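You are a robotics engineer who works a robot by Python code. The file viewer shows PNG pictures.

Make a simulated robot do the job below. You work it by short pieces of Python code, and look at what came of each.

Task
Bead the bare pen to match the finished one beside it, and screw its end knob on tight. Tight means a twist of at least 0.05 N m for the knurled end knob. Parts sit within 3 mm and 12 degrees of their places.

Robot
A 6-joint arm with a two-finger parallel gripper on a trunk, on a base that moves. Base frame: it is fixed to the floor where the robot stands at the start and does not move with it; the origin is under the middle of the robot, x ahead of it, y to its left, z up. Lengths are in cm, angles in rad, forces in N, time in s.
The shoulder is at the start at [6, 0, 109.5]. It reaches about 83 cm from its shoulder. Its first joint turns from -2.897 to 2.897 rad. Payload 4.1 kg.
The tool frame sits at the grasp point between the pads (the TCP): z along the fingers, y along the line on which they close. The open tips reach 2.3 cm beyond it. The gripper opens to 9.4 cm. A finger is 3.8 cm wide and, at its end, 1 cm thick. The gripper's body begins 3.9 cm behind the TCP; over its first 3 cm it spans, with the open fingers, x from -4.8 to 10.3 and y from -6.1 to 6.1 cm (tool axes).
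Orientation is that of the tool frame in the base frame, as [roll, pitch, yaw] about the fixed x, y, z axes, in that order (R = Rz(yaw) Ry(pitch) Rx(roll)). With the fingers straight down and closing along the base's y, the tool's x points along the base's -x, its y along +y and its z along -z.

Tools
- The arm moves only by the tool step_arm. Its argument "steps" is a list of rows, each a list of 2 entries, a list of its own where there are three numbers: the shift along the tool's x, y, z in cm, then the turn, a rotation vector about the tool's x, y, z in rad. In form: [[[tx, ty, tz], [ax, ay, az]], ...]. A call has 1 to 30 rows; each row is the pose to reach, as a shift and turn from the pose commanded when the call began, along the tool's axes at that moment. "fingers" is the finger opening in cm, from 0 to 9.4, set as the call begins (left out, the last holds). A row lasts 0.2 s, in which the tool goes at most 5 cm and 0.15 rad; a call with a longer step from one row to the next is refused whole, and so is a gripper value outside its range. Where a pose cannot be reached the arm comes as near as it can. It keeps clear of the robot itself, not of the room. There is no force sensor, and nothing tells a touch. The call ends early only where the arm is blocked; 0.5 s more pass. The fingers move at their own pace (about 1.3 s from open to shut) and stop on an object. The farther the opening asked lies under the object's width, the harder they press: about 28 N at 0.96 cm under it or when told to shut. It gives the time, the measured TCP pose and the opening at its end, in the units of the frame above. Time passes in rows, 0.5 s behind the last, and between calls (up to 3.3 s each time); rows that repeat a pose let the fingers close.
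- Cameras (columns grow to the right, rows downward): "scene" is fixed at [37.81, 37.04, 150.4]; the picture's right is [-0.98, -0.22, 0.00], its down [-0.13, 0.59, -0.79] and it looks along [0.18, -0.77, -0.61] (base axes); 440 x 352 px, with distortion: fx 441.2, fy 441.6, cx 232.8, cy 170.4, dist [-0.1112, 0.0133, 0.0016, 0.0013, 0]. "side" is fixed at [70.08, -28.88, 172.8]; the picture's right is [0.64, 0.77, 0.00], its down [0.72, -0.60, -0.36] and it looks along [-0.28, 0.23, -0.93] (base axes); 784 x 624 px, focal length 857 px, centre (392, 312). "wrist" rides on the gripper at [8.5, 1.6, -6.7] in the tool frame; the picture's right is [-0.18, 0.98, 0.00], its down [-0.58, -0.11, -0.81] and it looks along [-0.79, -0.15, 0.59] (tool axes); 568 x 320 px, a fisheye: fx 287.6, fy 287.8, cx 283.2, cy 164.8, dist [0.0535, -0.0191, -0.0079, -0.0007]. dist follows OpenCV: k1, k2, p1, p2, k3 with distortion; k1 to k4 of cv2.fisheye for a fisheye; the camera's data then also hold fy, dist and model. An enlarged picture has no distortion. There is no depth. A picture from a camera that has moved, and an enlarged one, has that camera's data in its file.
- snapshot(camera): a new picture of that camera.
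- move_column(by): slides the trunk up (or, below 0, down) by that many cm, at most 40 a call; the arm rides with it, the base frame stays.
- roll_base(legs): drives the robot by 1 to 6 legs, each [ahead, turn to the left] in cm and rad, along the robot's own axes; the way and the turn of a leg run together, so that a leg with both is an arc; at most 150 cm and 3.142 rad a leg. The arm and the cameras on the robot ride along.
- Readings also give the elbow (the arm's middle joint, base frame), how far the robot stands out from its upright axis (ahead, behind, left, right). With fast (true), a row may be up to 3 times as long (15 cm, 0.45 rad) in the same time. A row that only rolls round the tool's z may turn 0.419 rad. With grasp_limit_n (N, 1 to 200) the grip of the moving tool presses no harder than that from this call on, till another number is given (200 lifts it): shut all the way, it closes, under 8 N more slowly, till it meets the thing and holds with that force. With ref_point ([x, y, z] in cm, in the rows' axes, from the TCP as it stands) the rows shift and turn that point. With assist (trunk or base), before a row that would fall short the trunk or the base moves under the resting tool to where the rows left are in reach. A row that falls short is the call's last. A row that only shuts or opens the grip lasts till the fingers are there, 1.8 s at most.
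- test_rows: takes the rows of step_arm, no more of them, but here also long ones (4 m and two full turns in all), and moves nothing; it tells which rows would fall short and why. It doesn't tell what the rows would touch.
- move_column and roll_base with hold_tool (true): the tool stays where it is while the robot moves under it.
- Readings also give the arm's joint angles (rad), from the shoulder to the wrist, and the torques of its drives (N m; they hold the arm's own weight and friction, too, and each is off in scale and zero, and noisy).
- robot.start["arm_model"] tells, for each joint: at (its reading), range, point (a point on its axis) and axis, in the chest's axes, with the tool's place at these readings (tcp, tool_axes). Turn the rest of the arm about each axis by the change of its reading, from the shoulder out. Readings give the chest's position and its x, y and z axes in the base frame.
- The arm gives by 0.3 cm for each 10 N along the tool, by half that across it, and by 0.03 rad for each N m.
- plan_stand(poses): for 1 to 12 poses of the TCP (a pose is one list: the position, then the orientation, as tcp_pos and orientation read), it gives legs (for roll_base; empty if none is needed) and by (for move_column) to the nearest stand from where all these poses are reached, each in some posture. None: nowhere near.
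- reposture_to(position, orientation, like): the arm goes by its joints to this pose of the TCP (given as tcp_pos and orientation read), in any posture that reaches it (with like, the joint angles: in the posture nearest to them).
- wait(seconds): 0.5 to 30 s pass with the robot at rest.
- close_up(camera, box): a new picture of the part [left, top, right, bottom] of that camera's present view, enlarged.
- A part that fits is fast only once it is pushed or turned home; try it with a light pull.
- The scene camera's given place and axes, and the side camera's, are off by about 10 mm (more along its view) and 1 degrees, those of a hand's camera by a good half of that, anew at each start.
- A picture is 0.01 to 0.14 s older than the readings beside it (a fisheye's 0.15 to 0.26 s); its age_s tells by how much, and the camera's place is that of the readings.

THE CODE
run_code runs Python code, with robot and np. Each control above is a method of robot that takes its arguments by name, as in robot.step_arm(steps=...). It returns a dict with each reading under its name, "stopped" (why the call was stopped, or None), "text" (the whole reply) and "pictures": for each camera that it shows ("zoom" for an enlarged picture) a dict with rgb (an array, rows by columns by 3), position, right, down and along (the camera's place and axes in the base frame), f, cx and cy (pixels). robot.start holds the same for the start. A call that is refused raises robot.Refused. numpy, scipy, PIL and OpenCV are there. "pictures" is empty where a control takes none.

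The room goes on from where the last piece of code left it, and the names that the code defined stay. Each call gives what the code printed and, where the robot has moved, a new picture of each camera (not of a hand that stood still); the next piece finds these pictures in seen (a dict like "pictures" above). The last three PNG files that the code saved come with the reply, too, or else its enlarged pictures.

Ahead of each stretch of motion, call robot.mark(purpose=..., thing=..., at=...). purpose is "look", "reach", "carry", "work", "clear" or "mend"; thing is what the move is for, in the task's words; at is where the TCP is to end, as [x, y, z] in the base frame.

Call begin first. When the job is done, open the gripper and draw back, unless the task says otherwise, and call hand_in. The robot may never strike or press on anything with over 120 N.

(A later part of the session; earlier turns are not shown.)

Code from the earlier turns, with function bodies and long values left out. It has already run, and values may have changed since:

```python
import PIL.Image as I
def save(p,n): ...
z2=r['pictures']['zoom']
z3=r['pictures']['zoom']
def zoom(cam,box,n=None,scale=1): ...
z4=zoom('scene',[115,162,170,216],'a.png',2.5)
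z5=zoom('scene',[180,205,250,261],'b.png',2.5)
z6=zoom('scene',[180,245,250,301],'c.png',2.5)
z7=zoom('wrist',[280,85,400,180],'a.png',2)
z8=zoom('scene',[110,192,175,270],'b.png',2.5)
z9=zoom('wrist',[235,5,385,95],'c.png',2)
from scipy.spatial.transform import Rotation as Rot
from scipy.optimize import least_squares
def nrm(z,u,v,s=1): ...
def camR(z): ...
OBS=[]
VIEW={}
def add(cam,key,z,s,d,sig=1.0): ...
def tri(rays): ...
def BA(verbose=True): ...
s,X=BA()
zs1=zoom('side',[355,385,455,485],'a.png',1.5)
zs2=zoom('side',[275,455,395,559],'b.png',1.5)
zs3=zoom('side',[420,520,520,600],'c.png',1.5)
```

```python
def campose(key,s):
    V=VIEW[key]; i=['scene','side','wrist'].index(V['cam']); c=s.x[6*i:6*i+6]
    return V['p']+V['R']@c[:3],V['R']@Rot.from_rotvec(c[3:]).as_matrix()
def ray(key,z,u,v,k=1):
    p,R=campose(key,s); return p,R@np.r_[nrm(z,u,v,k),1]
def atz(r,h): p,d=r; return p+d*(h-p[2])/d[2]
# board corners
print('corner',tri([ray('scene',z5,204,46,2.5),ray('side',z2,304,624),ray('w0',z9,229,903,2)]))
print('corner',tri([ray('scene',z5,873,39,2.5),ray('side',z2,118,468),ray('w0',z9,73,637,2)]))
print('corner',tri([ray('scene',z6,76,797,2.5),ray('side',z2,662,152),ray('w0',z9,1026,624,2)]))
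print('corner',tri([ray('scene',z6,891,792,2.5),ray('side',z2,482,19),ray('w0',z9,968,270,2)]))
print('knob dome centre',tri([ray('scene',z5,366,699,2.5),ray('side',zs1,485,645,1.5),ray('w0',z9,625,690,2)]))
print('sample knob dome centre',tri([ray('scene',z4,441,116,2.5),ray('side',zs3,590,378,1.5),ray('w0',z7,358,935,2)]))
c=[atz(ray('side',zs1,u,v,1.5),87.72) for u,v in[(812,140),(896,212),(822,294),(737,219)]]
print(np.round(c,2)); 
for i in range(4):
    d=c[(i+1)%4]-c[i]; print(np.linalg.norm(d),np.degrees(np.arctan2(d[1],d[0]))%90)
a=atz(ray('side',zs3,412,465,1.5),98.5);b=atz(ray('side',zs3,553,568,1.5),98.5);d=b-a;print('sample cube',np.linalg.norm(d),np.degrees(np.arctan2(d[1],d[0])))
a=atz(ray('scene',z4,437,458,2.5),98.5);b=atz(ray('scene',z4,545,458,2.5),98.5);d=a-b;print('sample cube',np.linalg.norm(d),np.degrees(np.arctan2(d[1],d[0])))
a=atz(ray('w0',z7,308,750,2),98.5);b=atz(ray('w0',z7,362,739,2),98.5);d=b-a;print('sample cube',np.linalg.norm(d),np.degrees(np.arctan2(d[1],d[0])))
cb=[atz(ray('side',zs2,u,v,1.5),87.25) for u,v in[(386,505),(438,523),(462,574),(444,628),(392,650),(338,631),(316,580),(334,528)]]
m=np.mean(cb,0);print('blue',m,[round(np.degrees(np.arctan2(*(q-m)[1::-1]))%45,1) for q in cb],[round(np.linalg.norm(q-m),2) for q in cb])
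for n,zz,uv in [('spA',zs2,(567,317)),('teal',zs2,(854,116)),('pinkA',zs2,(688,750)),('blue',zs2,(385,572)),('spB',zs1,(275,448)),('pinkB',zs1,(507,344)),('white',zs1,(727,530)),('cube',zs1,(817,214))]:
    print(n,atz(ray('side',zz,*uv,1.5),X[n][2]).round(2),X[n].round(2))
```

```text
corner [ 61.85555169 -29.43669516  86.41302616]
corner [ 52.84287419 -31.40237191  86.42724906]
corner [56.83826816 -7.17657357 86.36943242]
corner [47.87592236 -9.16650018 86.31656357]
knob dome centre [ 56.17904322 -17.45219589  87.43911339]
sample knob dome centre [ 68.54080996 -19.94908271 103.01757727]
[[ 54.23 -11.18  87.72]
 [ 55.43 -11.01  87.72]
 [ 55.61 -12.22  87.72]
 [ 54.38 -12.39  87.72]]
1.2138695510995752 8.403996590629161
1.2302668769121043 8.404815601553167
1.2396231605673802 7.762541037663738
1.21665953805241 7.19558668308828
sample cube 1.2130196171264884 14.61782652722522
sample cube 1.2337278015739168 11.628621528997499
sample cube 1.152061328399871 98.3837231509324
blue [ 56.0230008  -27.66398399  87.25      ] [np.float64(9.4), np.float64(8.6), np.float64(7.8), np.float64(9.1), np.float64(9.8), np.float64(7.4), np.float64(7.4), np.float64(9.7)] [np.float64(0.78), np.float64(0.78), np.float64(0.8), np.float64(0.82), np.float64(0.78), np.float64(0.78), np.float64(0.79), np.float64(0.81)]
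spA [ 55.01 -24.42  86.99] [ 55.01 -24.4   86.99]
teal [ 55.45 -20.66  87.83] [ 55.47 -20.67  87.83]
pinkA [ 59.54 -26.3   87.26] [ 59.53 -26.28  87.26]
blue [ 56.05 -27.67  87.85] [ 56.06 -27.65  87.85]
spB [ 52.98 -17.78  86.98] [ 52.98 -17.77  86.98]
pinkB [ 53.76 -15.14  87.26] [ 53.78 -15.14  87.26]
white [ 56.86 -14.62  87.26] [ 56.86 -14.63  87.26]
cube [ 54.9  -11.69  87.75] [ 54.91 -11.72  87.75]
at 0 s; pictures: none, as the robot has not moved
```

```python
X['knob']=np.array([56.18,-17.45,88.05])
RAD=dict(spA=.67,spB=.67,teal=.79,pinkA=.69,pinkB=.69,white=.69,red=.69,green=.79,blue=.81,cube=.88,knob=.62)
for i in range(6): RAD['L%d'%i]=.11;RAD['R%d'%i]=.11
def clear(n,psi,gone,ox=0,marg=0.3,X=X):
    ex=np.array([-np.cos(psi),-np.sin(psi)]);ey=np.array([-np.sin(psi),np.cos(psi)])
    r=RAD[n] if n!='cube' else .63
    best=(9,None)
    for m in RAD:
        if m==n or m in gone: continue
        d=X[m][:2]-X[n][:2]; x=d@ex+ox; y=abs(d@ey)
        dx=max(abs(x)-1.9,0); dy=max(r-0.1-y,y-(r+marg+1.0),0)
        c=np.hypot(dx,dy)-RAD[m]
        if c<best[0]: best=(c,m)
    return best
for order in (['spA','teal','pinkB','cube','white','blue','pinkA','spB','knob'],['spB','teal','pinkA','cube','white','blue','pinkB','spA','knob']):
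  print()
  for i,n in enumerate(order):
    print(n,' '.join('%d:%.2f%s'%(a,*clear(n,np.radians(a),order[:i])) for a in range(-90,91,10)))
```

```text
spA -90:-0.11R1 -80:-0.11R1 -70:-0.11R1 -60:-0.11R1 -50:-0.11R1 -40:-0.11R1 -30:-0.11R1 -20:-0.11R1 -10:-0.11R1 0:-0.11R1 10:-0.11R1 20:-0.01R1 30:0.28R1 40:0.24teal 50:0.06R1 60:-0.12blue 70:-0.11R1 80:-0.11R1 90:-0.11R1
teal -90:0.01L2 -80:-0.02L2 -70:-0.11L2 -60:-0.11L2 -50:-0.11L2 -40:-0.11L2 -30:-0.11L2 -20:0.05L2 -10:0.26L2 0:0.33spB 10:0.34knob 20:0.07knob 30:-0.15knob 40:-0.11L2 50:-0.11L2 60:-0.11L2 70:-0.11L2 80:-0.03L2 90:0.01L2
pinkB -90:-0.04knob -80:-0.12spB -70:-0.37spB -60:-0.65spB -50:-0.36spB -40:-0.29white -30:-0.18white -20:0.08spB -10:0.07spB 0:-0.03spB 10:-0.21spB 20:-0.46spB 30:-0.56spB 40:-0.27spB 50:-0.22white 60:-0.26white 70:0.04white 80:0.15knob 90:-0.04knob
cube -90:-0.11L4 -80:-0.11L4 -70:-0.11L5 -60:-0.11L5 -50:-0.11L5 -40:-0.11L5 -30:-0.11L4 -20:-0.11L4 -10:-0.11L4 0:-0.11L4 10:-0.11L4 20:-0.11L4 30:-0.11L4 40:-0.11L4 50:-0.11L4 60:-0.11L4 70:-0.11L4 80:-0.11L4 90:-0.11L4
white -90:-0.11L4 -80:-0.09L4 -70:-0.10knob -60:-0.41knob -50:-0.28knob -40:-0.11L3 -30:-0.11L4 -20:-0.11L4 -10:-0.11L4 0:-0.11L4 10:-0.11L4 20:-0.19knob 30:-0.47knob 40:-0.19knob 50:-0.11L3 60:-0.11L4 70:-0.11L4 80:-0.11L4 90:-0.11L4
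blue -90:-0.11R0 -80:-0.11R0 -70:-0.11R0 -60:-0.11R0 -50:-0.11R0 -40:-0.11R0 -30:-0.11R0 -20:-0.11R0 -10:-0.11R0 0:-0.11R0 10:-0.11R0 20:-0.05R0 30:0.21R0 40:0.35L0 50:0.35R0 60:0.01R0 70:-0.11R0 80:-0.11R0 90:-0.11R0
pinkA -90:-0.05L1 -80:-0.02L0 -70:-0.11L0 -60:-0.11L0 -50:-0.11L0 -40:-0.11L0 -30:-0.11L0 -20:-0.11L0 -10:-0.11L0 0:-0.11L0 10:-0.11L0 20:-0.11L0 30:-0.11L0 40:-0.11L0 50:-0.11L0 60:-0.11L0 70:-0.11L1 80:-0.11L1 90:-0.05L1
spB -90:-0.11R3 -80:-0.11R3 -70:-0.11R3 -60:-0.11R3 -50:-0.11R3 -40:-0.14knob -30:-0.11R3 -20:-0.11R3 -10:0.04R3 0:-0.01red 10:-0.12red 20:0.14red 30:0.20R3 40:0.04R3 50:-0.14knob 60:-0.11R3 70:-0.11R3 80:-0.11R3 90:-0.11R3
knob -90:-0.11L3 -80:-0.11L3 -70:-0.11L3 -60:-0.11L3 -50:-0.11L3 -40:-0.11L3 -30:-0.11L3 -20:-0.11L3 -10:-0.11L3 0:-0.10L3 10:0.03L3 20:0.17L3 30:0.31L3 40:0.36L3 50:0.21L3 60:0.07L3 70:-0.06L3 80:-0.11L3 90:-0.11L3

spB -90:-0.11R3 -80:-0.14pinkB -70:-0.39pinkB -60:-0.65pinkB -50:-0.36pinkB -40:-0.14knob -30:-0.11R3 -20:-0.11R3 -10:0.04R3 0:-0.03pinkB 10:-0.21pinkB 20:-0.46pinkB 30:-0.58pinkB 40:-0.29pinkB 50:-0.14knob 60:-0.11R3 70:-0.11R3 80:-0.11R3 90:-0.11R3
teal -90:0.01L2 -80:-0.02L2 -70:-0.11L2 -60:-0.11L2 -50:-0.11L2 -40:-0.11L2 -30:-0.11L2 -20:0.05L2 -10:0.26L2 0:0.51knob 10:0.34knob 20:0.07knob 30:-0.15knob 40:-0.11L2 50:-0.11L2 60:-0.11L2 70:-0.11L2 80:-0.03L2 90:0.01L2
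pinkA -90:-0.05L1 -80:-0.02L0 -70:-0.11L0 -60:-0.11L0 -50:-0.11L0 -40:-0.11L0 -30:-0.11L0 -20:-0.11L0 -10:-0.11L0 0:-0.11L0 10:-0.11L0 20:-0.11L0 30:-0.11L0 40:-0.11L0 50:-0.11L0 60:-0.11L0 70:-0.11L1 80:-0.11L1 90:-0.05L1
cube -90:-0.11L4 -80:-0.11L4 -70:-0.11L5 -60:-0.11L5 -50:-0.11L5 -40:-0.11L5 -30:-0.11L4 -20:-0.11L4 -10:-0.11L4 0:-0.11L4 10:-0.11L4 20:-0.11L4 30:-0.11L4 40:-0.11L4 50:-0.11L4 60:-0.11L4 70:-0.11L4 80:-0.11L4 90:-0.11L4
white -90:-0.11L4 -80:-0.09L4 -70:-0.10knob -60:-0.41knob -50:-0.28knob -40:-0.29pinkB -30:-0.18pinkB -20:-0.11L4 -10:-0.11L4 0:-0.11L4 10:-0.11L4 20:-0.19knob 30:-0.47knob 40:-0.19knob 50:-0.22pinkB 60:-0.26pinkB 70:-0.11L4 80:-0.11L4 90:-0.11L4
blue -90:-0.11R0 -80:-0.11R0 -70:-0.11R0 -60:-0.11R0 -50:-0.11R0 -40:-0.11R0 -30:-0.11R0 -20:-0.11R0 -10:-0.11R0 0:-0.11R0 10:-0.11R0 20:-0.05R0 30:0.21R0 40:0.35L0 50:0.11spA 60:-0.09spA 70:-0.11R0 80:-0.11R0 90:-0.11R0
pinkB -90:-0.04knob -80:0.17knob -70:0.06R4 -60:-0.04R4 -50:0.25R4 -40:0.01red -30:0.07red -20:0.39red -10:0.13L4 0:-0.03knob 10:0.09knob 20:0.15R4 30:-0.11R4 40:0.16R4 50:0.06red 60:0.02red 70:0.30red 80:0.15knob 90:-0.04knob
spA -90:-0.11R1 -80:-0.11R1 -70:-0.11R1 -60:-0.11R1 -50:-0.11R1 -40:-0.11R1 -30:-0.11R1 -20:-0.11R1 -10:-0.11R1 0:-0.11R1 10:-0.11R1 20:-0.01R1 30:0.28R1 40:0.35R1 50:0.06R1 60:-0.11R1 70:-0.11R1 80:-0.11R1 90:-0.11R1
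knob -90:-0.11L3 -80:-0.11L3 -70:-0.11L3 -60:-0.11L3 -50:-0.11L3 -40:-0.11L3 -30:-0.11L3 -20:-0.11L3 -10:-0.11L3 0:-0.10L3 10:0.03L3 20:0.17L3 30:0.31L3 40:0.36L3 50:0.21L3 60:0.07L3 70:-0.06L3 80:-0.11L3 90:-0.11L3
at 0 s; pictures: none, as the robot has not moved
```

```python
def search(n,gone,ang=range(-90,91,2),offs=(-1.2,-1.0,-0.8,-0.6,-0.3,0,0.3,0.6,0.8,1.0,1.2),top=6):
    out=[]
    for ox in offs:
        c=[(clear(n,np.radians(a),gone,ox),a) for a in ang]
        (cl,m),a=max(c,key=lambda t:t[0][0]); out.append('ox%.1f a%d %.2f%s'%(ox,a,cl,m))
    print(n,' | '.join(out))
order=['spA','teal','pinkB','cube','white','blue','pinkA','spB','knob']
for i,n in enumerate(order): search(n,order[:i])
print()
order2=['spA','teal','pinkA','cube','white','blue','pinkB','spB','knob']
for i,n in enumerate(order2):
    if n in('pinkA','pinkB','white'): search(n,order2[:i])
def Rtool(psi): return Rot.from_euler('z',psi).as_matrix()@np.diag([-1.,1,-1])
def eul(R): return Rot.from_matrix(R).as_euler('xyz')
cur_p=np.array(robot.start['tcp_pos']);cur_R=Rot.from_euler('xyz',robot.start['orientation']).as_matrix()
def row(p,R,p0,R0): return [list(map(float,R0.T@(np.array(p)-p0))),list(map(float,Rot.from_matrix(R0.T@R).as_rotvec()))]
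for tz in (104,107,109):
    print(robot.test_rows(steps=[row([55,-24.4,89],Rtool(.6),cur_p,cur_R),row([67,-13,tz],Rtool(.6),cur_p,cur_R)])['text'])
print(robot.plan_stand(poses=[[55,-24.4,88.8,*eul(Rtool(.6))],[67,-13,108,*eul(Rtool(.6))],[67,-13,101,*eul(Rtool(0))]])['text'])
```

```text
spA ox-1.2 a36 0.45R1 | ox-1.0 a36 0.45R1 | ox-0.8 a36 0.45R1 | ox-0.6 a36 0.45R1 | ox-0.3 a36 0.44teal | ox0.0 a30 0.28R1 | ox0.3 a30 0.24teal | ox0.6 a26 0.33R1 | ox0.8 a22 0.44R1 | ox1.0 a8 0.47R1 | ox1.2 a2 0.51blue
teal ox-1.2 a22 0.55R2 | ox-1.0 a22 0.53knob | ox-0.8 a24 0.41knob | ox-0.6 a28 0.32knob | ox-0.3 a6 0.39spB | ox0.0 a6 0.42knob | ox0.3 a0 0.51knob | ox0.6 a0 0.51knob | ox0.8 a0 0.51knob | ox1.0 a0 0.51knob | ox1.2 a0 0.51knob
pinkB ox-1.2 a-58 -0.11R4 | ox-1.0 a-58 -0.11R4 | ox-0.8 a-6 -0.09red | ox-0.6 a-8 0.05spB | ox-0.3 a-86 0.25cube | ox0.0 a78 0.22knob | ox0.3 a90 0.16L4 | ox0.6 a88 0.08cube | ox0.8 a84 -0.06cube | ox1.0 a10 -0.11L4 | ox1.2 a72 -0.12cube
cube ox-1.2 a-90 0.11L5 | ox-1.0 a-90 0.11L5 | ox-0.8 a-90 0.11L5 | ox-0.6 a-90 0.11L5 | ox-0.3 a-26 -0.01L4 | ox0.0 a-90 -0.11L4 | ox0.3 a-64 0.06L5 | ox0.6 a-58 0.22L5 | ox0.8 a-56 0.26white | ox1.0 a82 0.38L4 | ox1.2 a82 0.41L5
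white ox-1.2 a-58 0.45L4 | ox-1.0 a-58 0.45L4 | ox-0.8 a-62 0.40L4 | ox-0.6 a-64 0.32knob | ox-0.3 a-70 0.18L4 | ox0.0 a-76 0.02L4 | ox0.3 a-90 -0.11L4 | ox0.6 a-28 -0.06L3 | ox0.8 a-22 0.05L3 | ox1.0 a-16 0.13L3 | ox1.2 a-8 0.18L4
blue ox-1.2 a42 0.60R0 | ox-1.0 a42 0.60R0 | ox-0.8 a42 0.60R0 | ox-0.6 a42 0.60R0 | ox-0.3 a42 0.57L0 | ox0.0 a36 0.42R0 | ox0.3 a48 0.44L0 | ox0.6 a14 0.46R0 | ox0.8 a82 0.41R0 | ox1.0 a82 0.45pinkA | ox1.2 a82 0.43L1
pinkA ox-1.2 a-62 0.46L1 | ox-1.0 a84 0.46L0 | ox-0.8 a84 0.46L0 | ox-0.6 a84 0.43L1 | ox-0.3 a90 0.25L1 | ox0.0 a-84 0.05L1 | ox0.3 a-90 0.25L1 | ox0.6 a-90 0.28L0 | ox0.8 a-90 0.28L0 | ox1.0 a-90 0.28L0 | ox1.2 a-90 0.28L0
spB ox-1.2 a26 0.27R3 | ox-1.0 a26 0.27R3 | ox-0.8 a26 0.27R3 | ox-0.6 a26 0.27R3 | ox-0.3 a26 0.27R3 | ox0.0 a26 0.27R3 | ox0.3 a2 0.23red | ox0.6 a6 0.28knob | ox0.8 a6 0.13knob | ox1.0 a6 0.01knob | ox1.2 a6 -0.06knob
knob ox-1.2 a36 0.42L3 | ox-1.0 a36 0.40L3 | ox-0.8 a36 0.40L3 | ox-0.6 a36 0.40L3 | ox-0.3 a36 0.40L3 | ox0.0 a36 0.40L3 | ox0.3 a36 0.40L3 | ox0.6 a36 0.40L3 | ox0.8 a36 0.40L3 | ox1.0 a36 0.40L3 | ox1.2 a36 0.40L3

pinkA ox-1.2 a-62 0.46L1 | ox-1.0 a84 0.46L0 | ox-0.8 a84 0.46L0 | ox-0.6 a84 0.43L1 | ox-0.3 a90 0.25L1 | ox0.0 a-84 0.05L1 | ox0.3 a-90 0.25L1 | ox0.6 a-90 0.28L0 | ox0.8 a-90 0.28L0 | ox1.0 a-90 0.28L0 | ox1.2 a-90 0.28L0
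white ox-1.2 a-64 0.31pinkB | ox-1.0 a-64 0.31pinkB | ox-0.8 a-64 0.31pinkB | ox-0.6 a-64 0.31pinkB | ox-0.3 a-70 0.18L4 | ox0.0 a-76 0.02L4 | ox0.3 a-90 -0.11L4 | ox0.6 a-28 -0.06L3 | ox0.8 a-22 0.05L3 | ox1.0 a-16 0.13L3 | ox1.2 a-8 0.18L4
pinkB ox-1.2 a-80 0.31R4 | ox-1.0 a-82 0.35R4 | ox-0.8 a-82 0.35R4 | ox-0.6 a-82 0.35R4 | ox-0.3 a-86 0.29L4 | ox0.0 a72 0.33spB | ox0.3 a52 0.29spB | ox0.6 a48 0.32L4 | ox0.8 a38 0.40R4 | ox1.0 a40 0.45L4 | ox1.2 a40 0.45L4
every row is in reach
every row is in reach
every row is in reach
legs: [[15.0, 0.0]]
by: 0.0
at 0 s; pictures: scene, wrist, side
```

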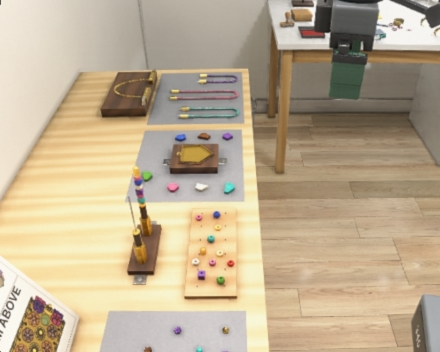

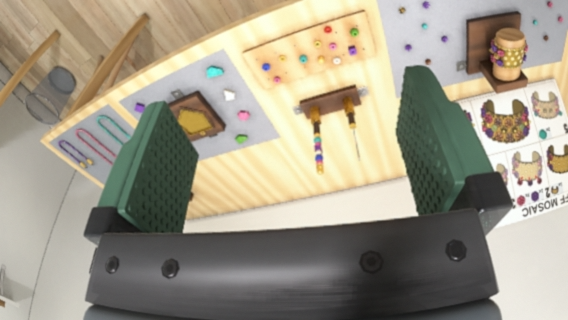

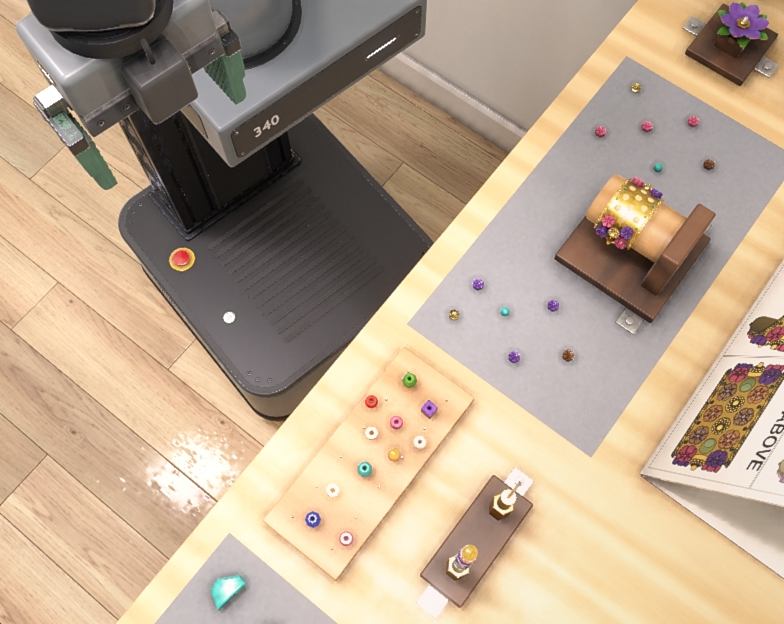

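```python
def col(z,u,v,k,r=4):
    a=z['rgb'][int(v/k)-r:int(v/k)+r+1,int(u/k)-r:int(u/k)+r+1].reshape(-1,3).astype(float).mean(0); return a.round(0),(a/a[0]).round(2)
print('scene pinkA side',col(z5,299,228,2.5),'top',col(z5,299,162,2.5,1),'board',col(z5,420,228,2.5))
print('scene pinkB side',col(z6,512,310,2.5),'top',col(z6,512,232,2.5,1),'board',col(z6,620,310,2.5))
print('scene red',col(z6,795,318,2.5))
print('sample up',col(z4,465,278,2.5),'low',col(z4,518,568,2.5))
print('wrist A',col(z9,316,822,2,2),col(z9,360,822,2,2),'B',col(z9,710,560,2,2),col(z9,760,560,2,2))
print('wrist sample low',col(z7,338,688,2,2),'up',col(z7,352,850,2,2))
print('spacers',col(z5,594,320,2.5,2),col(z5,626,720,2.5,2))
a=zoom('scene',[190,208,210,228]);b=zoom('scene',[203,253,223,273]);c=zoom('scene',[128,170,148,190]);d=zoom('scene',[131,187,151,207])
I.fromarray(np.vstack([np.hstack([a['rgb'],b['rgb']]),np.hstack([c['rgb'],d['rgb']])])).save('a.png')
```

```text
scene pinkA side (array([173.,  74.,  88.]), array([1.  , 0.43, 0.51])) top (array([248., 145., 175.]), array([1.  , 0.58, 0.71])) board (array([227., 174., 117.]), array([1.  , 0.76, 0.51]))
scene pinkB side (array([159.,  68.,  79.]), array([1.  , 0.42, 0.49])) top (array([245., 133., 165.]), array([1.  , 0.54, 0.68])) board (array([239., 190., 136.]), array([1.  , 0.79, 0.57]))
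scene red (array([153.,  40.,  26.]), array([1.  , 0.26, 0.17]))
sample up (array([171.,  73.,  92.]), array([1.  , 0.43, 0.54])) low (array([165.,  70.,  85.]), array([1.  , 0.42, 0.52]))
wrist A (array([201.,  92., 120.]), array([1.  , 0.46, 0.6 ])) (array([221., 168., 109.]), array([1.  , 0.76, 0.49])) B (array([203.,  89., 119.]), array([1.  , 0.44, 0.59])) (array([241., 196., 142.]), array([1.  , 0.81, 0.59]))
wrist sample low (array([191.,  80., 110.]), array([1.  , 0.42, 0.57])) up (array([205.,  91., 123.]), array([1.  , 0.45, 0.6 ]))
spacers (array([245., 220., 118.]), array([1.  , 0.9 , 0.48])) (array([248., 239., 145.]), array([1.  , 0.96, 0.58]))
None 14.32 times; it has an f, cx and cy of its own (351, 440, 3) 6318.7 690.5 -507.1
None 14.32 times; it has an f, cx and cy of its own (351, 440, 3) 6318.7 505.6 -1155.6
None 14.32 times; it has an f, cx and cy of its own (351, 440, 3) 6318.7 1585.8 37.5
None 14.32 times; it has an f, cx and cy of its own (351, 440, 3) 6318.7 1543.1 -207.3
at 0 s; pictures: a.png
```

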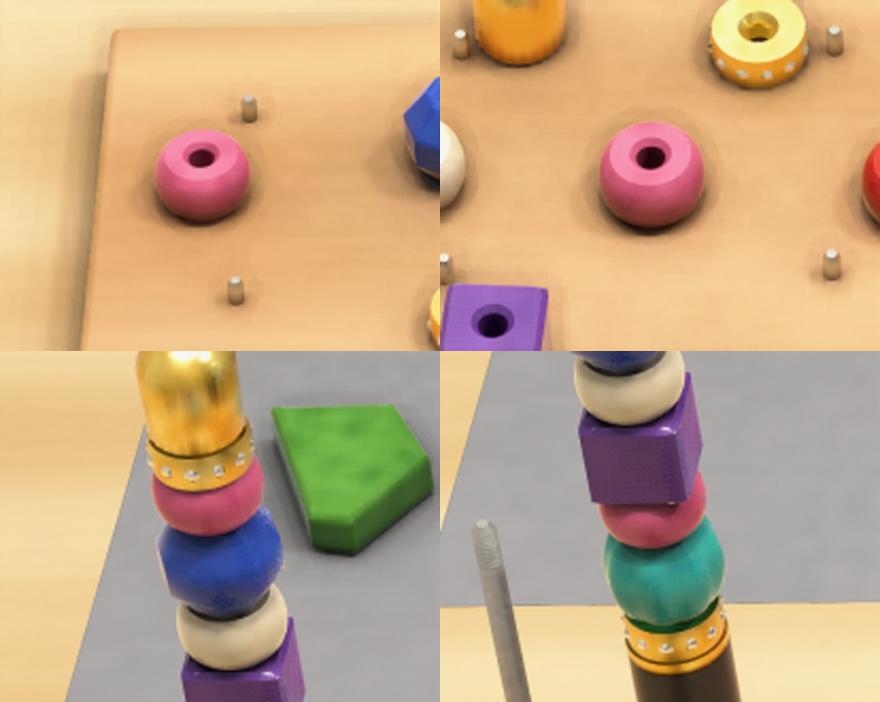

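```python
LOG=[]
class S: pass
def upd(r):
    S.r=r;S.p=np.array(r['tcp_pos'],float);S.R=Rot.from_euler('xyz',r['orientation']).as_matrix();S.gap=r['finger_gap']
    LOG.append({k:v for k,v in r.items() if k!='pictures'})
def psi_of(R): return np.arctan2(-R[0,1],R[1,1])
def show(r=None):
    r=r or S.r
    print('t',r['t'],'tcp',r['tcp_pos'],'ori',r['orientation'],'gap',r['finger_gap'],'stop',r['stopped'],'\n  cmd',S.cp.round(2),round(np.degrees(S.cpsi),1),'q',r['joint angles'],'tau',r['joint torques'])
def send(poses,**kw):
    R0=Rtool(S.cpsi)
    rows=[row(p,Rtool(a),S.cp,R0) for p,a in poses]
    r=robot.step_arm(steps=rows,**kw); upd(r)
    S.cp=np.array(poses[-1][0],float);S.cpsi=poses[-1][1]
    if r['stopped']: print('STOPPED',r['text'])
    return r
def path(wps,v=3.5,w=0.14,rnd=0.35,nmin=2):
    """flowing path from the commanded pose through waypoints (p,psi); corners are rounded"""
    P=[np.r_[S.cp,S.cpsi]]+[np.r_[p,a] for p,a in wps]
    pts=[P[0]]
    for i in range(1,len(P)-1):
        la=np.linalg.norm((P[i]-P[i-1])[:3]);lb=np.linalg.norm((P[i+1]-P[i])[:3]);d=rnd*min(la,lb)*1.4
        a=P[i]+(P[i-1]-P[i])*min(d/la,.49);b=P[i]+(P[i+1]-P[i])*min(d/lb,.49)
        for t in np.linspace(0,1,12): pts.append((1-t)**2*a+2*t*(1-t)*P[i]+t*t*b)
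    pts.append(P[-1]);pts=np.array(pts)
    dd=np.diff(pts,axis=0);c=np.r_[0,np.cumsum(np.maximum(np.linalg.norm(dd[:,:3],axis=1)/v,np.abs(dd[:,3])/w)+1e-9)]
    T=c[-1]
    for n in range(nmin,31):
        k=min(3,n/2);wt=np.minimum(1,np.minimum(np.arange(n)+.5,n-np.arange(n)-.5)/k)
        if wt.sum()>=T: break
    u=np.cumsum(wt)/wt.sum()*T
    Q=np.array([np.interp(u,c,pts[:,j]) for j in range(4)]).T
    return [(q[:3],q[3]) for q in Q]
def exv(psi): return np.array([-np.cos(psi),-np.sin(psi),0])
def eyv(psi): return np.array([-np.sin(psi),np.cos(psi),0])
ZB=86.45
psi=np.radians(36);tgt=np.r_[X['spA'][:2],ZB+2.3+3.0]+0.3*exv(psi)
robot.mark(purpose='reach',thing='first gold spacer bead',at=[float(v) for v in tgt])
r=robot.roll_base(legs=[[10,0]]);upd(r);print(r['text'])
S.cp=S.p.copy();S.cpsi=psi_of(S.R)
pw1=robot.snapshot(camera='wrist')['pictures']['wrist']
w1a=zoom('wrist',[220,0,390,110],'a.png',2); w1b=zoom('wrist',[270,40,400,170],'b.png',2)
S1=(S.p.copy(),S.R.copy())
print(w1a['position'],S.p+S.R@[8.5,1.6,-6.7])
```

```text
t: 1.5
tcp_pos: [44.72, -20.18, 125.7]
orientation: [-3.14, 0.0, 3.141]
finger_gap: 9.41
joint angles: [0.611, -0.068, 0.0, 1.674, 0.0, 1.538, -0.611]
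joint torques: [0.28, -8.16, 0.06, -7.43, 0.0, 0.08, -0.08]
elbow: [17.24, -1.07, 140.95]
trunk travel left (down, up): [-52.5, 6.5]
robot x, y, heading: [10.01, 0.06, 0.002]
stands out: [40.0, 25.5, 26.8, 26.8]
chest position: [9.79, -0.04, 109.55]
chest axes: [[1.0, 0.0006, 0.0003], [-0.0006, 1.0, 0.0], [-0.0003, 0.0, 1.0]]
a.png 2.91 times; it has an f, cx and cy of its own (568, 568, 3) 838.0 206.9 642.7
b.png 3.93 times; it has an f, cx and cy of its own (568, 568, 3) 1131.1 55.4 546.6
[ 36.28 -18.7  132.36] [ 36.22095606 -18.56429398 132.39744326]
at 2 s; pictures: scene, wrist, side, a.png, b.png
```

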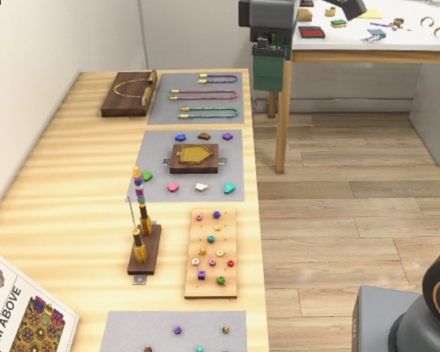

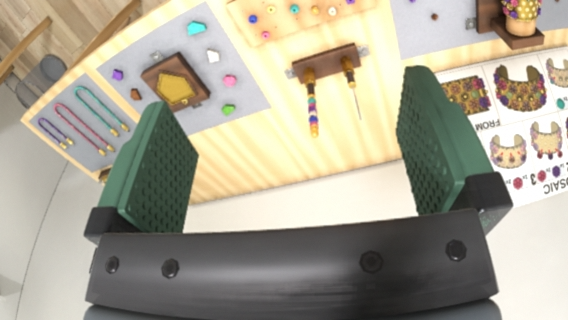

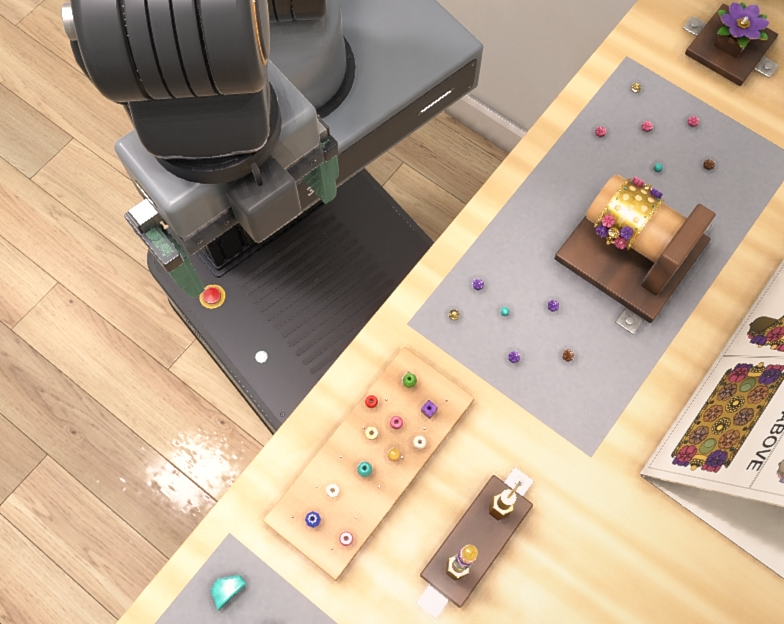

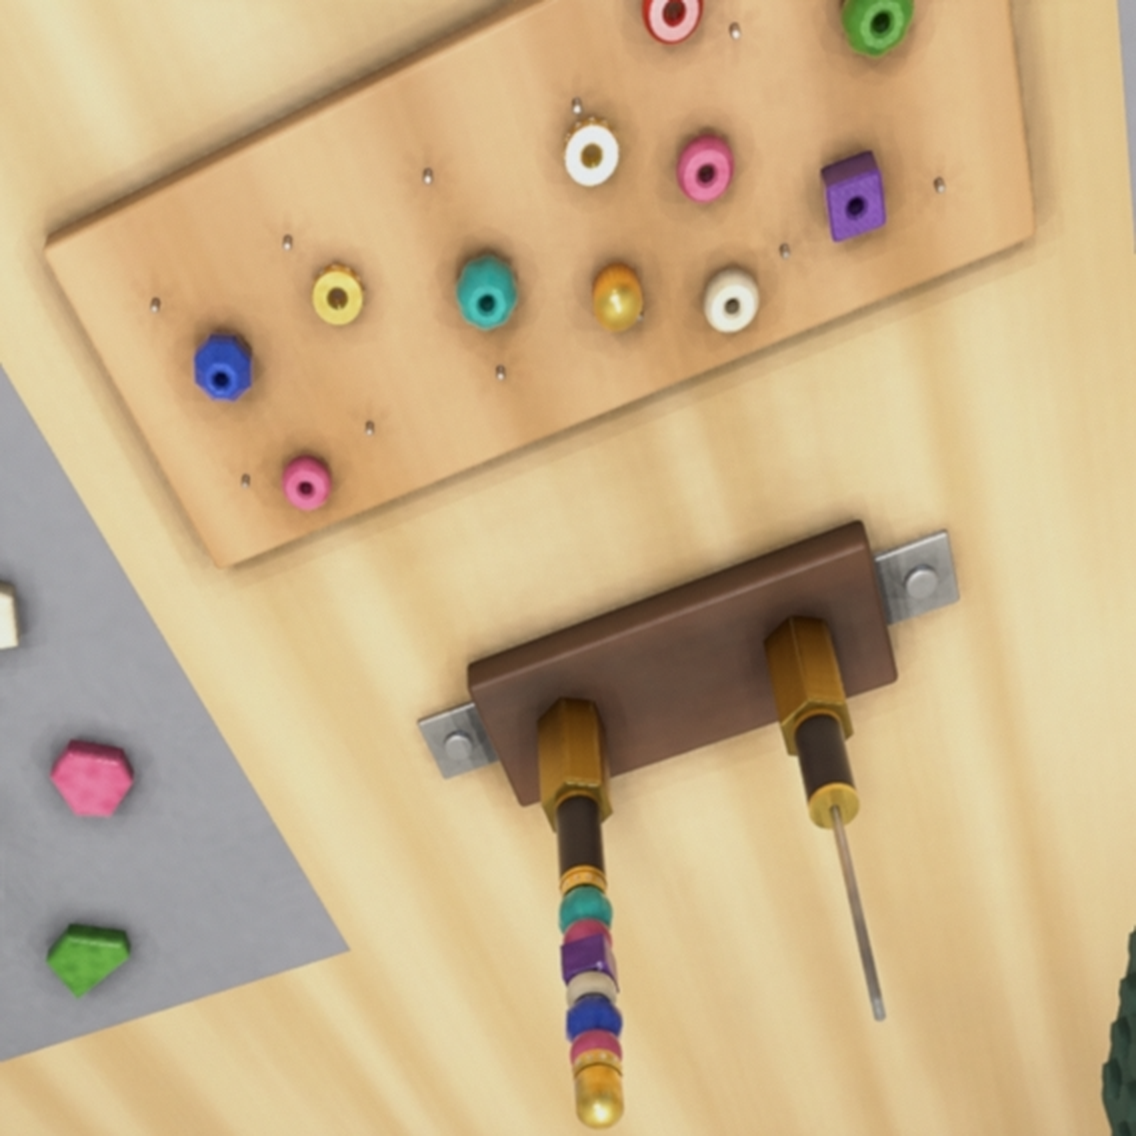

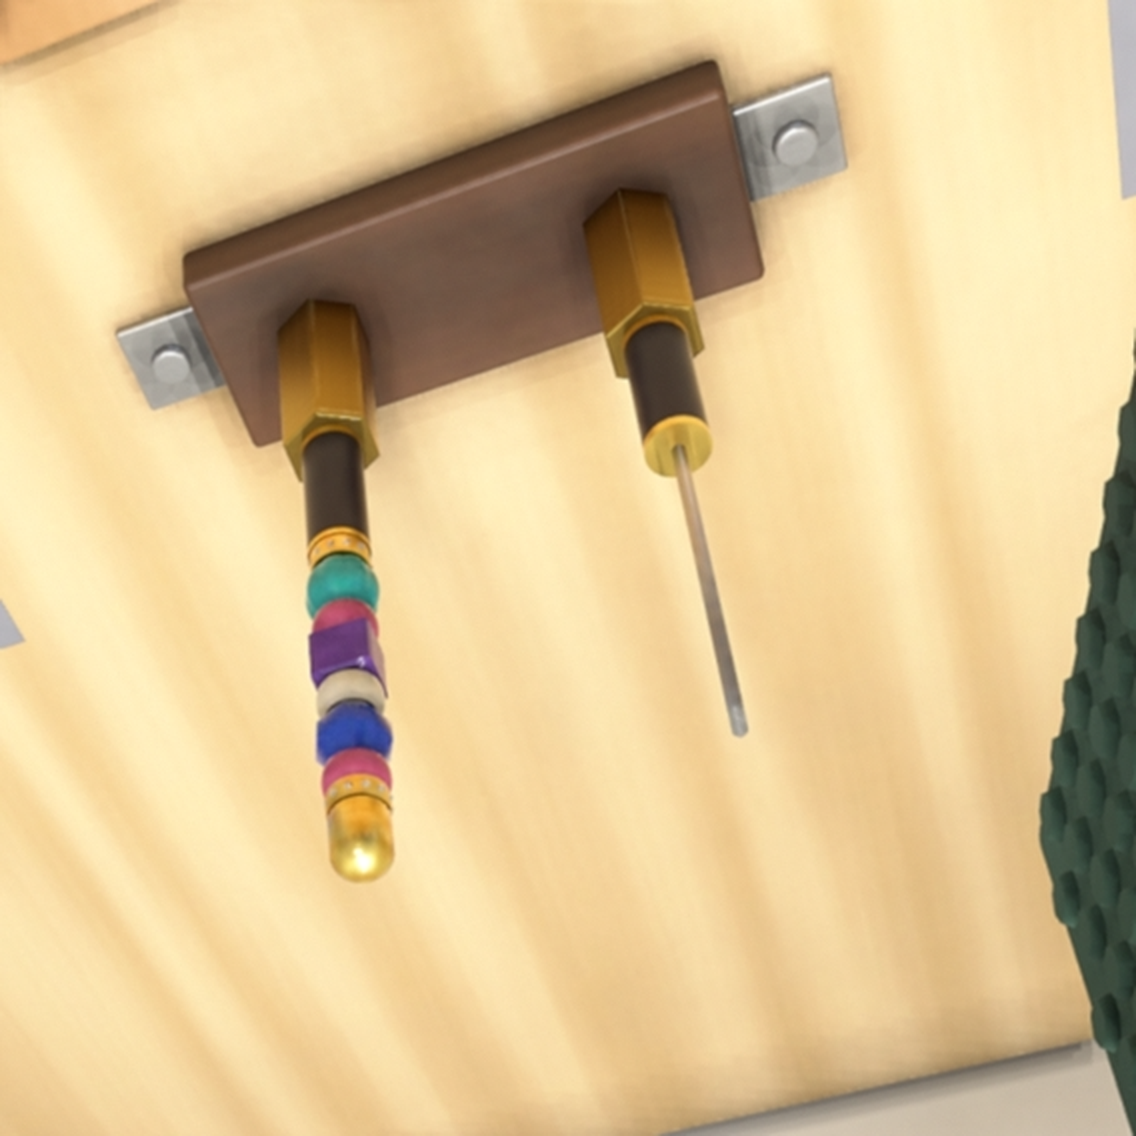

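```python
add('wrist','w1',w1a,2,dict(R0=(155,306),L0=(245.5,482),R1=(288,244),L1=(370,430),R2=(428,177),L2=(501,375),R3=(577,107),R4=(735.5,33),L4=(785,253),L5=(939,187),blue=(221,380),pinkA=(306,488),spA=(338,297),teal=(487,303),spB=(592,155),white=(732,306),pinkB=(706,174),red=(673,12),cube=(856,206),green=(880,23)))
add('wrist','w1',w1b,2,dict(tip=(740,731),rodbase=(680,450)))
S.cp=np.array([44.74,-20.25,125.68]);S.cpsi=0.0
CMD={'w1':(S.cp.copy(),0.0)}
r=send(path([(tgt+[0,0,8],psi),(tgt,psi)],v=4.0),fingers=1.95);show()
w2a=zoom('wrist',[150,20,430,240],'a.png',2)
sc2=zoom('scene',[175,170,255,250],'b.png',2.5)
```

```text
t 4.6 tcp [54.93, -24.54, 91.94] ori [3.14, 0.003, -2.513] gap 1.91 stop None 
  cmd [ 54.77 -24.57  91.75] 36.0 q [0.564, 0.627, 0.0, 1.799, 0.007, 0.716, -1.197] tau [0.4, -16.1, 0.07, -5.56, -0.05, 0.19, -0.03]
a.png 1.73 times; it has an f, cx and cy of its own (568, 568, 3) 498.4 267.6 359.7
b.png 4.37 times; it has an f, cx and cy of its own (351, 440, 3) 1926.4 298.3 1.8
at 5 s; pictures: scene, wrist, side, a.png, b.png
```

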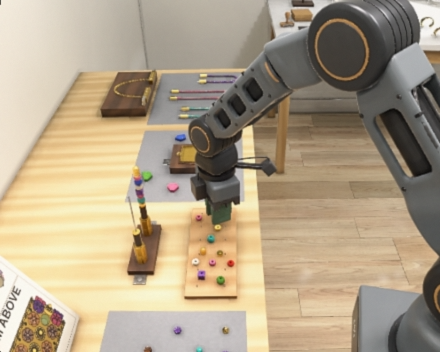

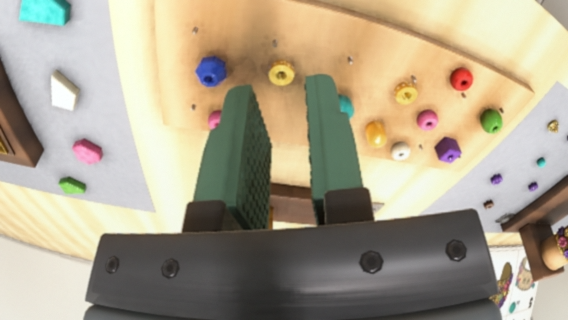

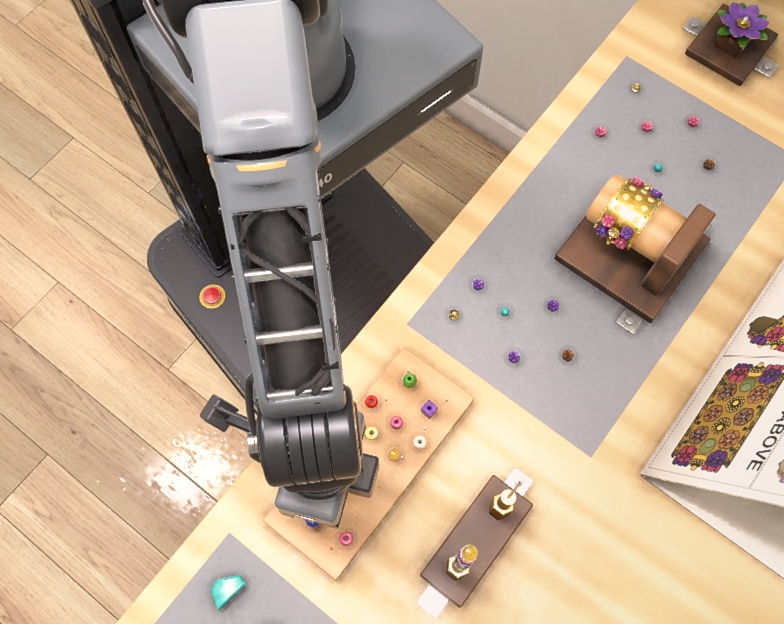

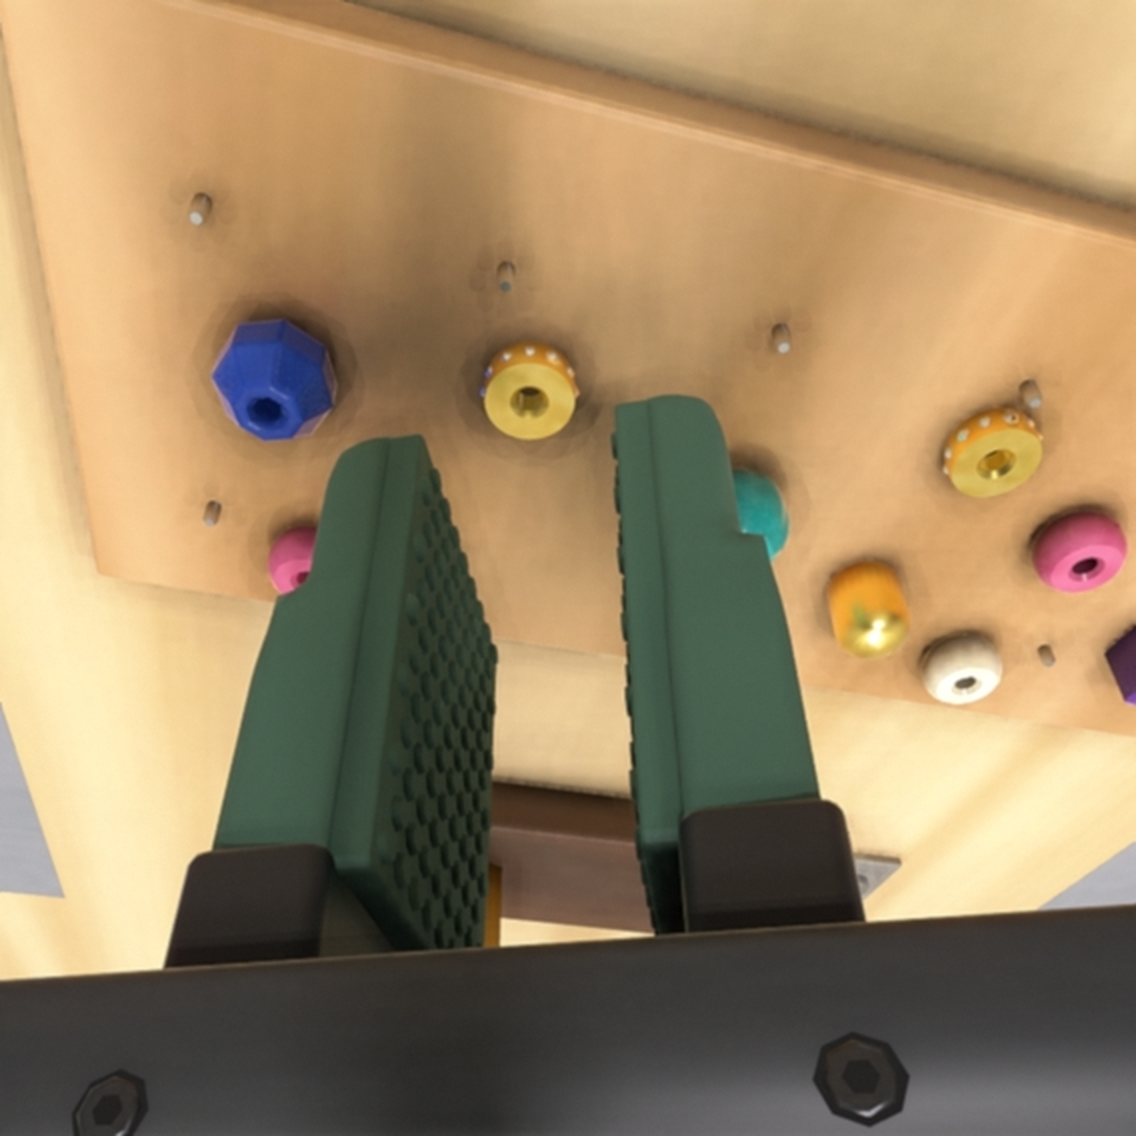

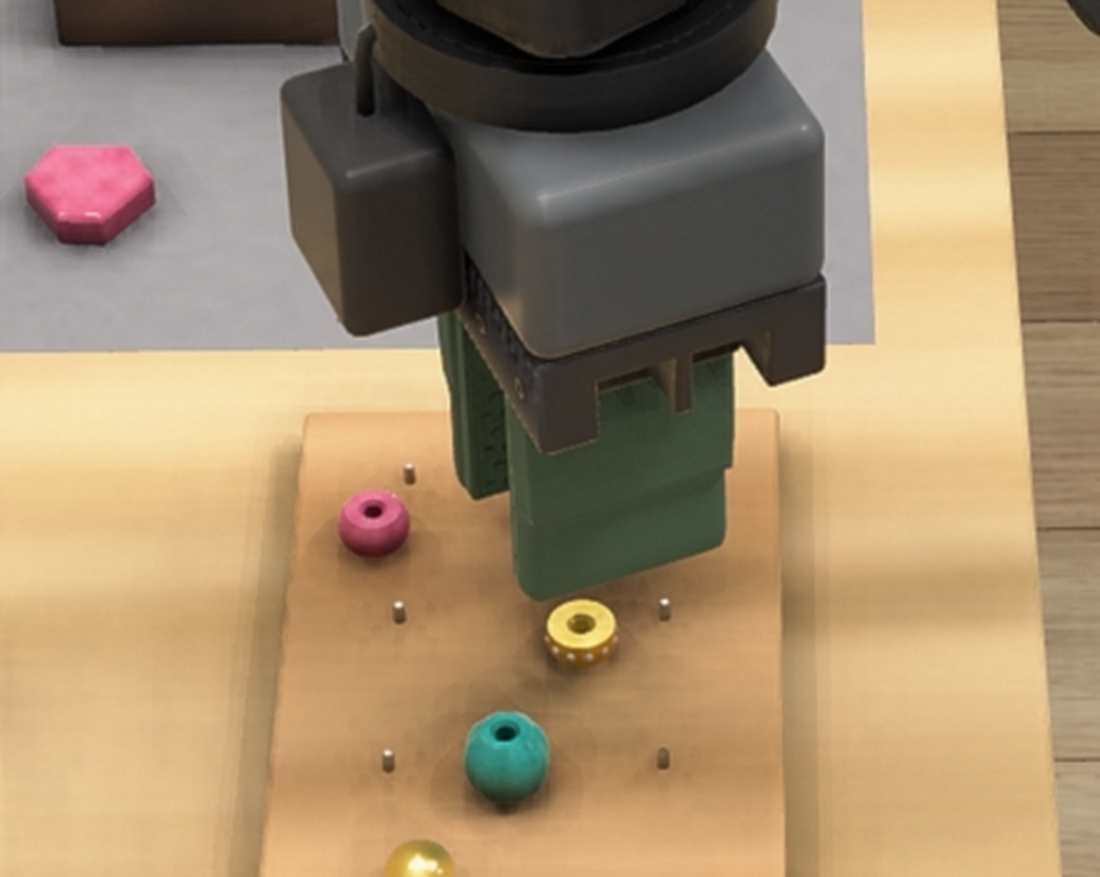

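```python
w2b=zoom('wrist',[215,30,365,170],'a.png',2)
w2c=zoom('wrist',[380,50,520,180],'b.png',2)
sc2b=zoom('scene',[195,198,240,234],'c.png',2.5)
print(w2b['position'],w2b['along'],w2a['position'])
```

```text
a.png 3.47 times; it has an f, cx and cy of its own (568, 568, 3) 997.9 257.1 530.6
b.png 2.58 times; it has an f, cx and cy of its own (568, 568, 3) 741.3 -258.2 459.2
c.png 9.72 times; it has an f, cx and cy of its own (351, 440, 3) 4290.5 369.3 -268.6
[ 47.07 -28.2   98.55] [ 0.7295  0.3476 -0.589 ] [ 47.07 -28.2   98.55]
at 5 s; pictures: a.png, b.png, c.png
```

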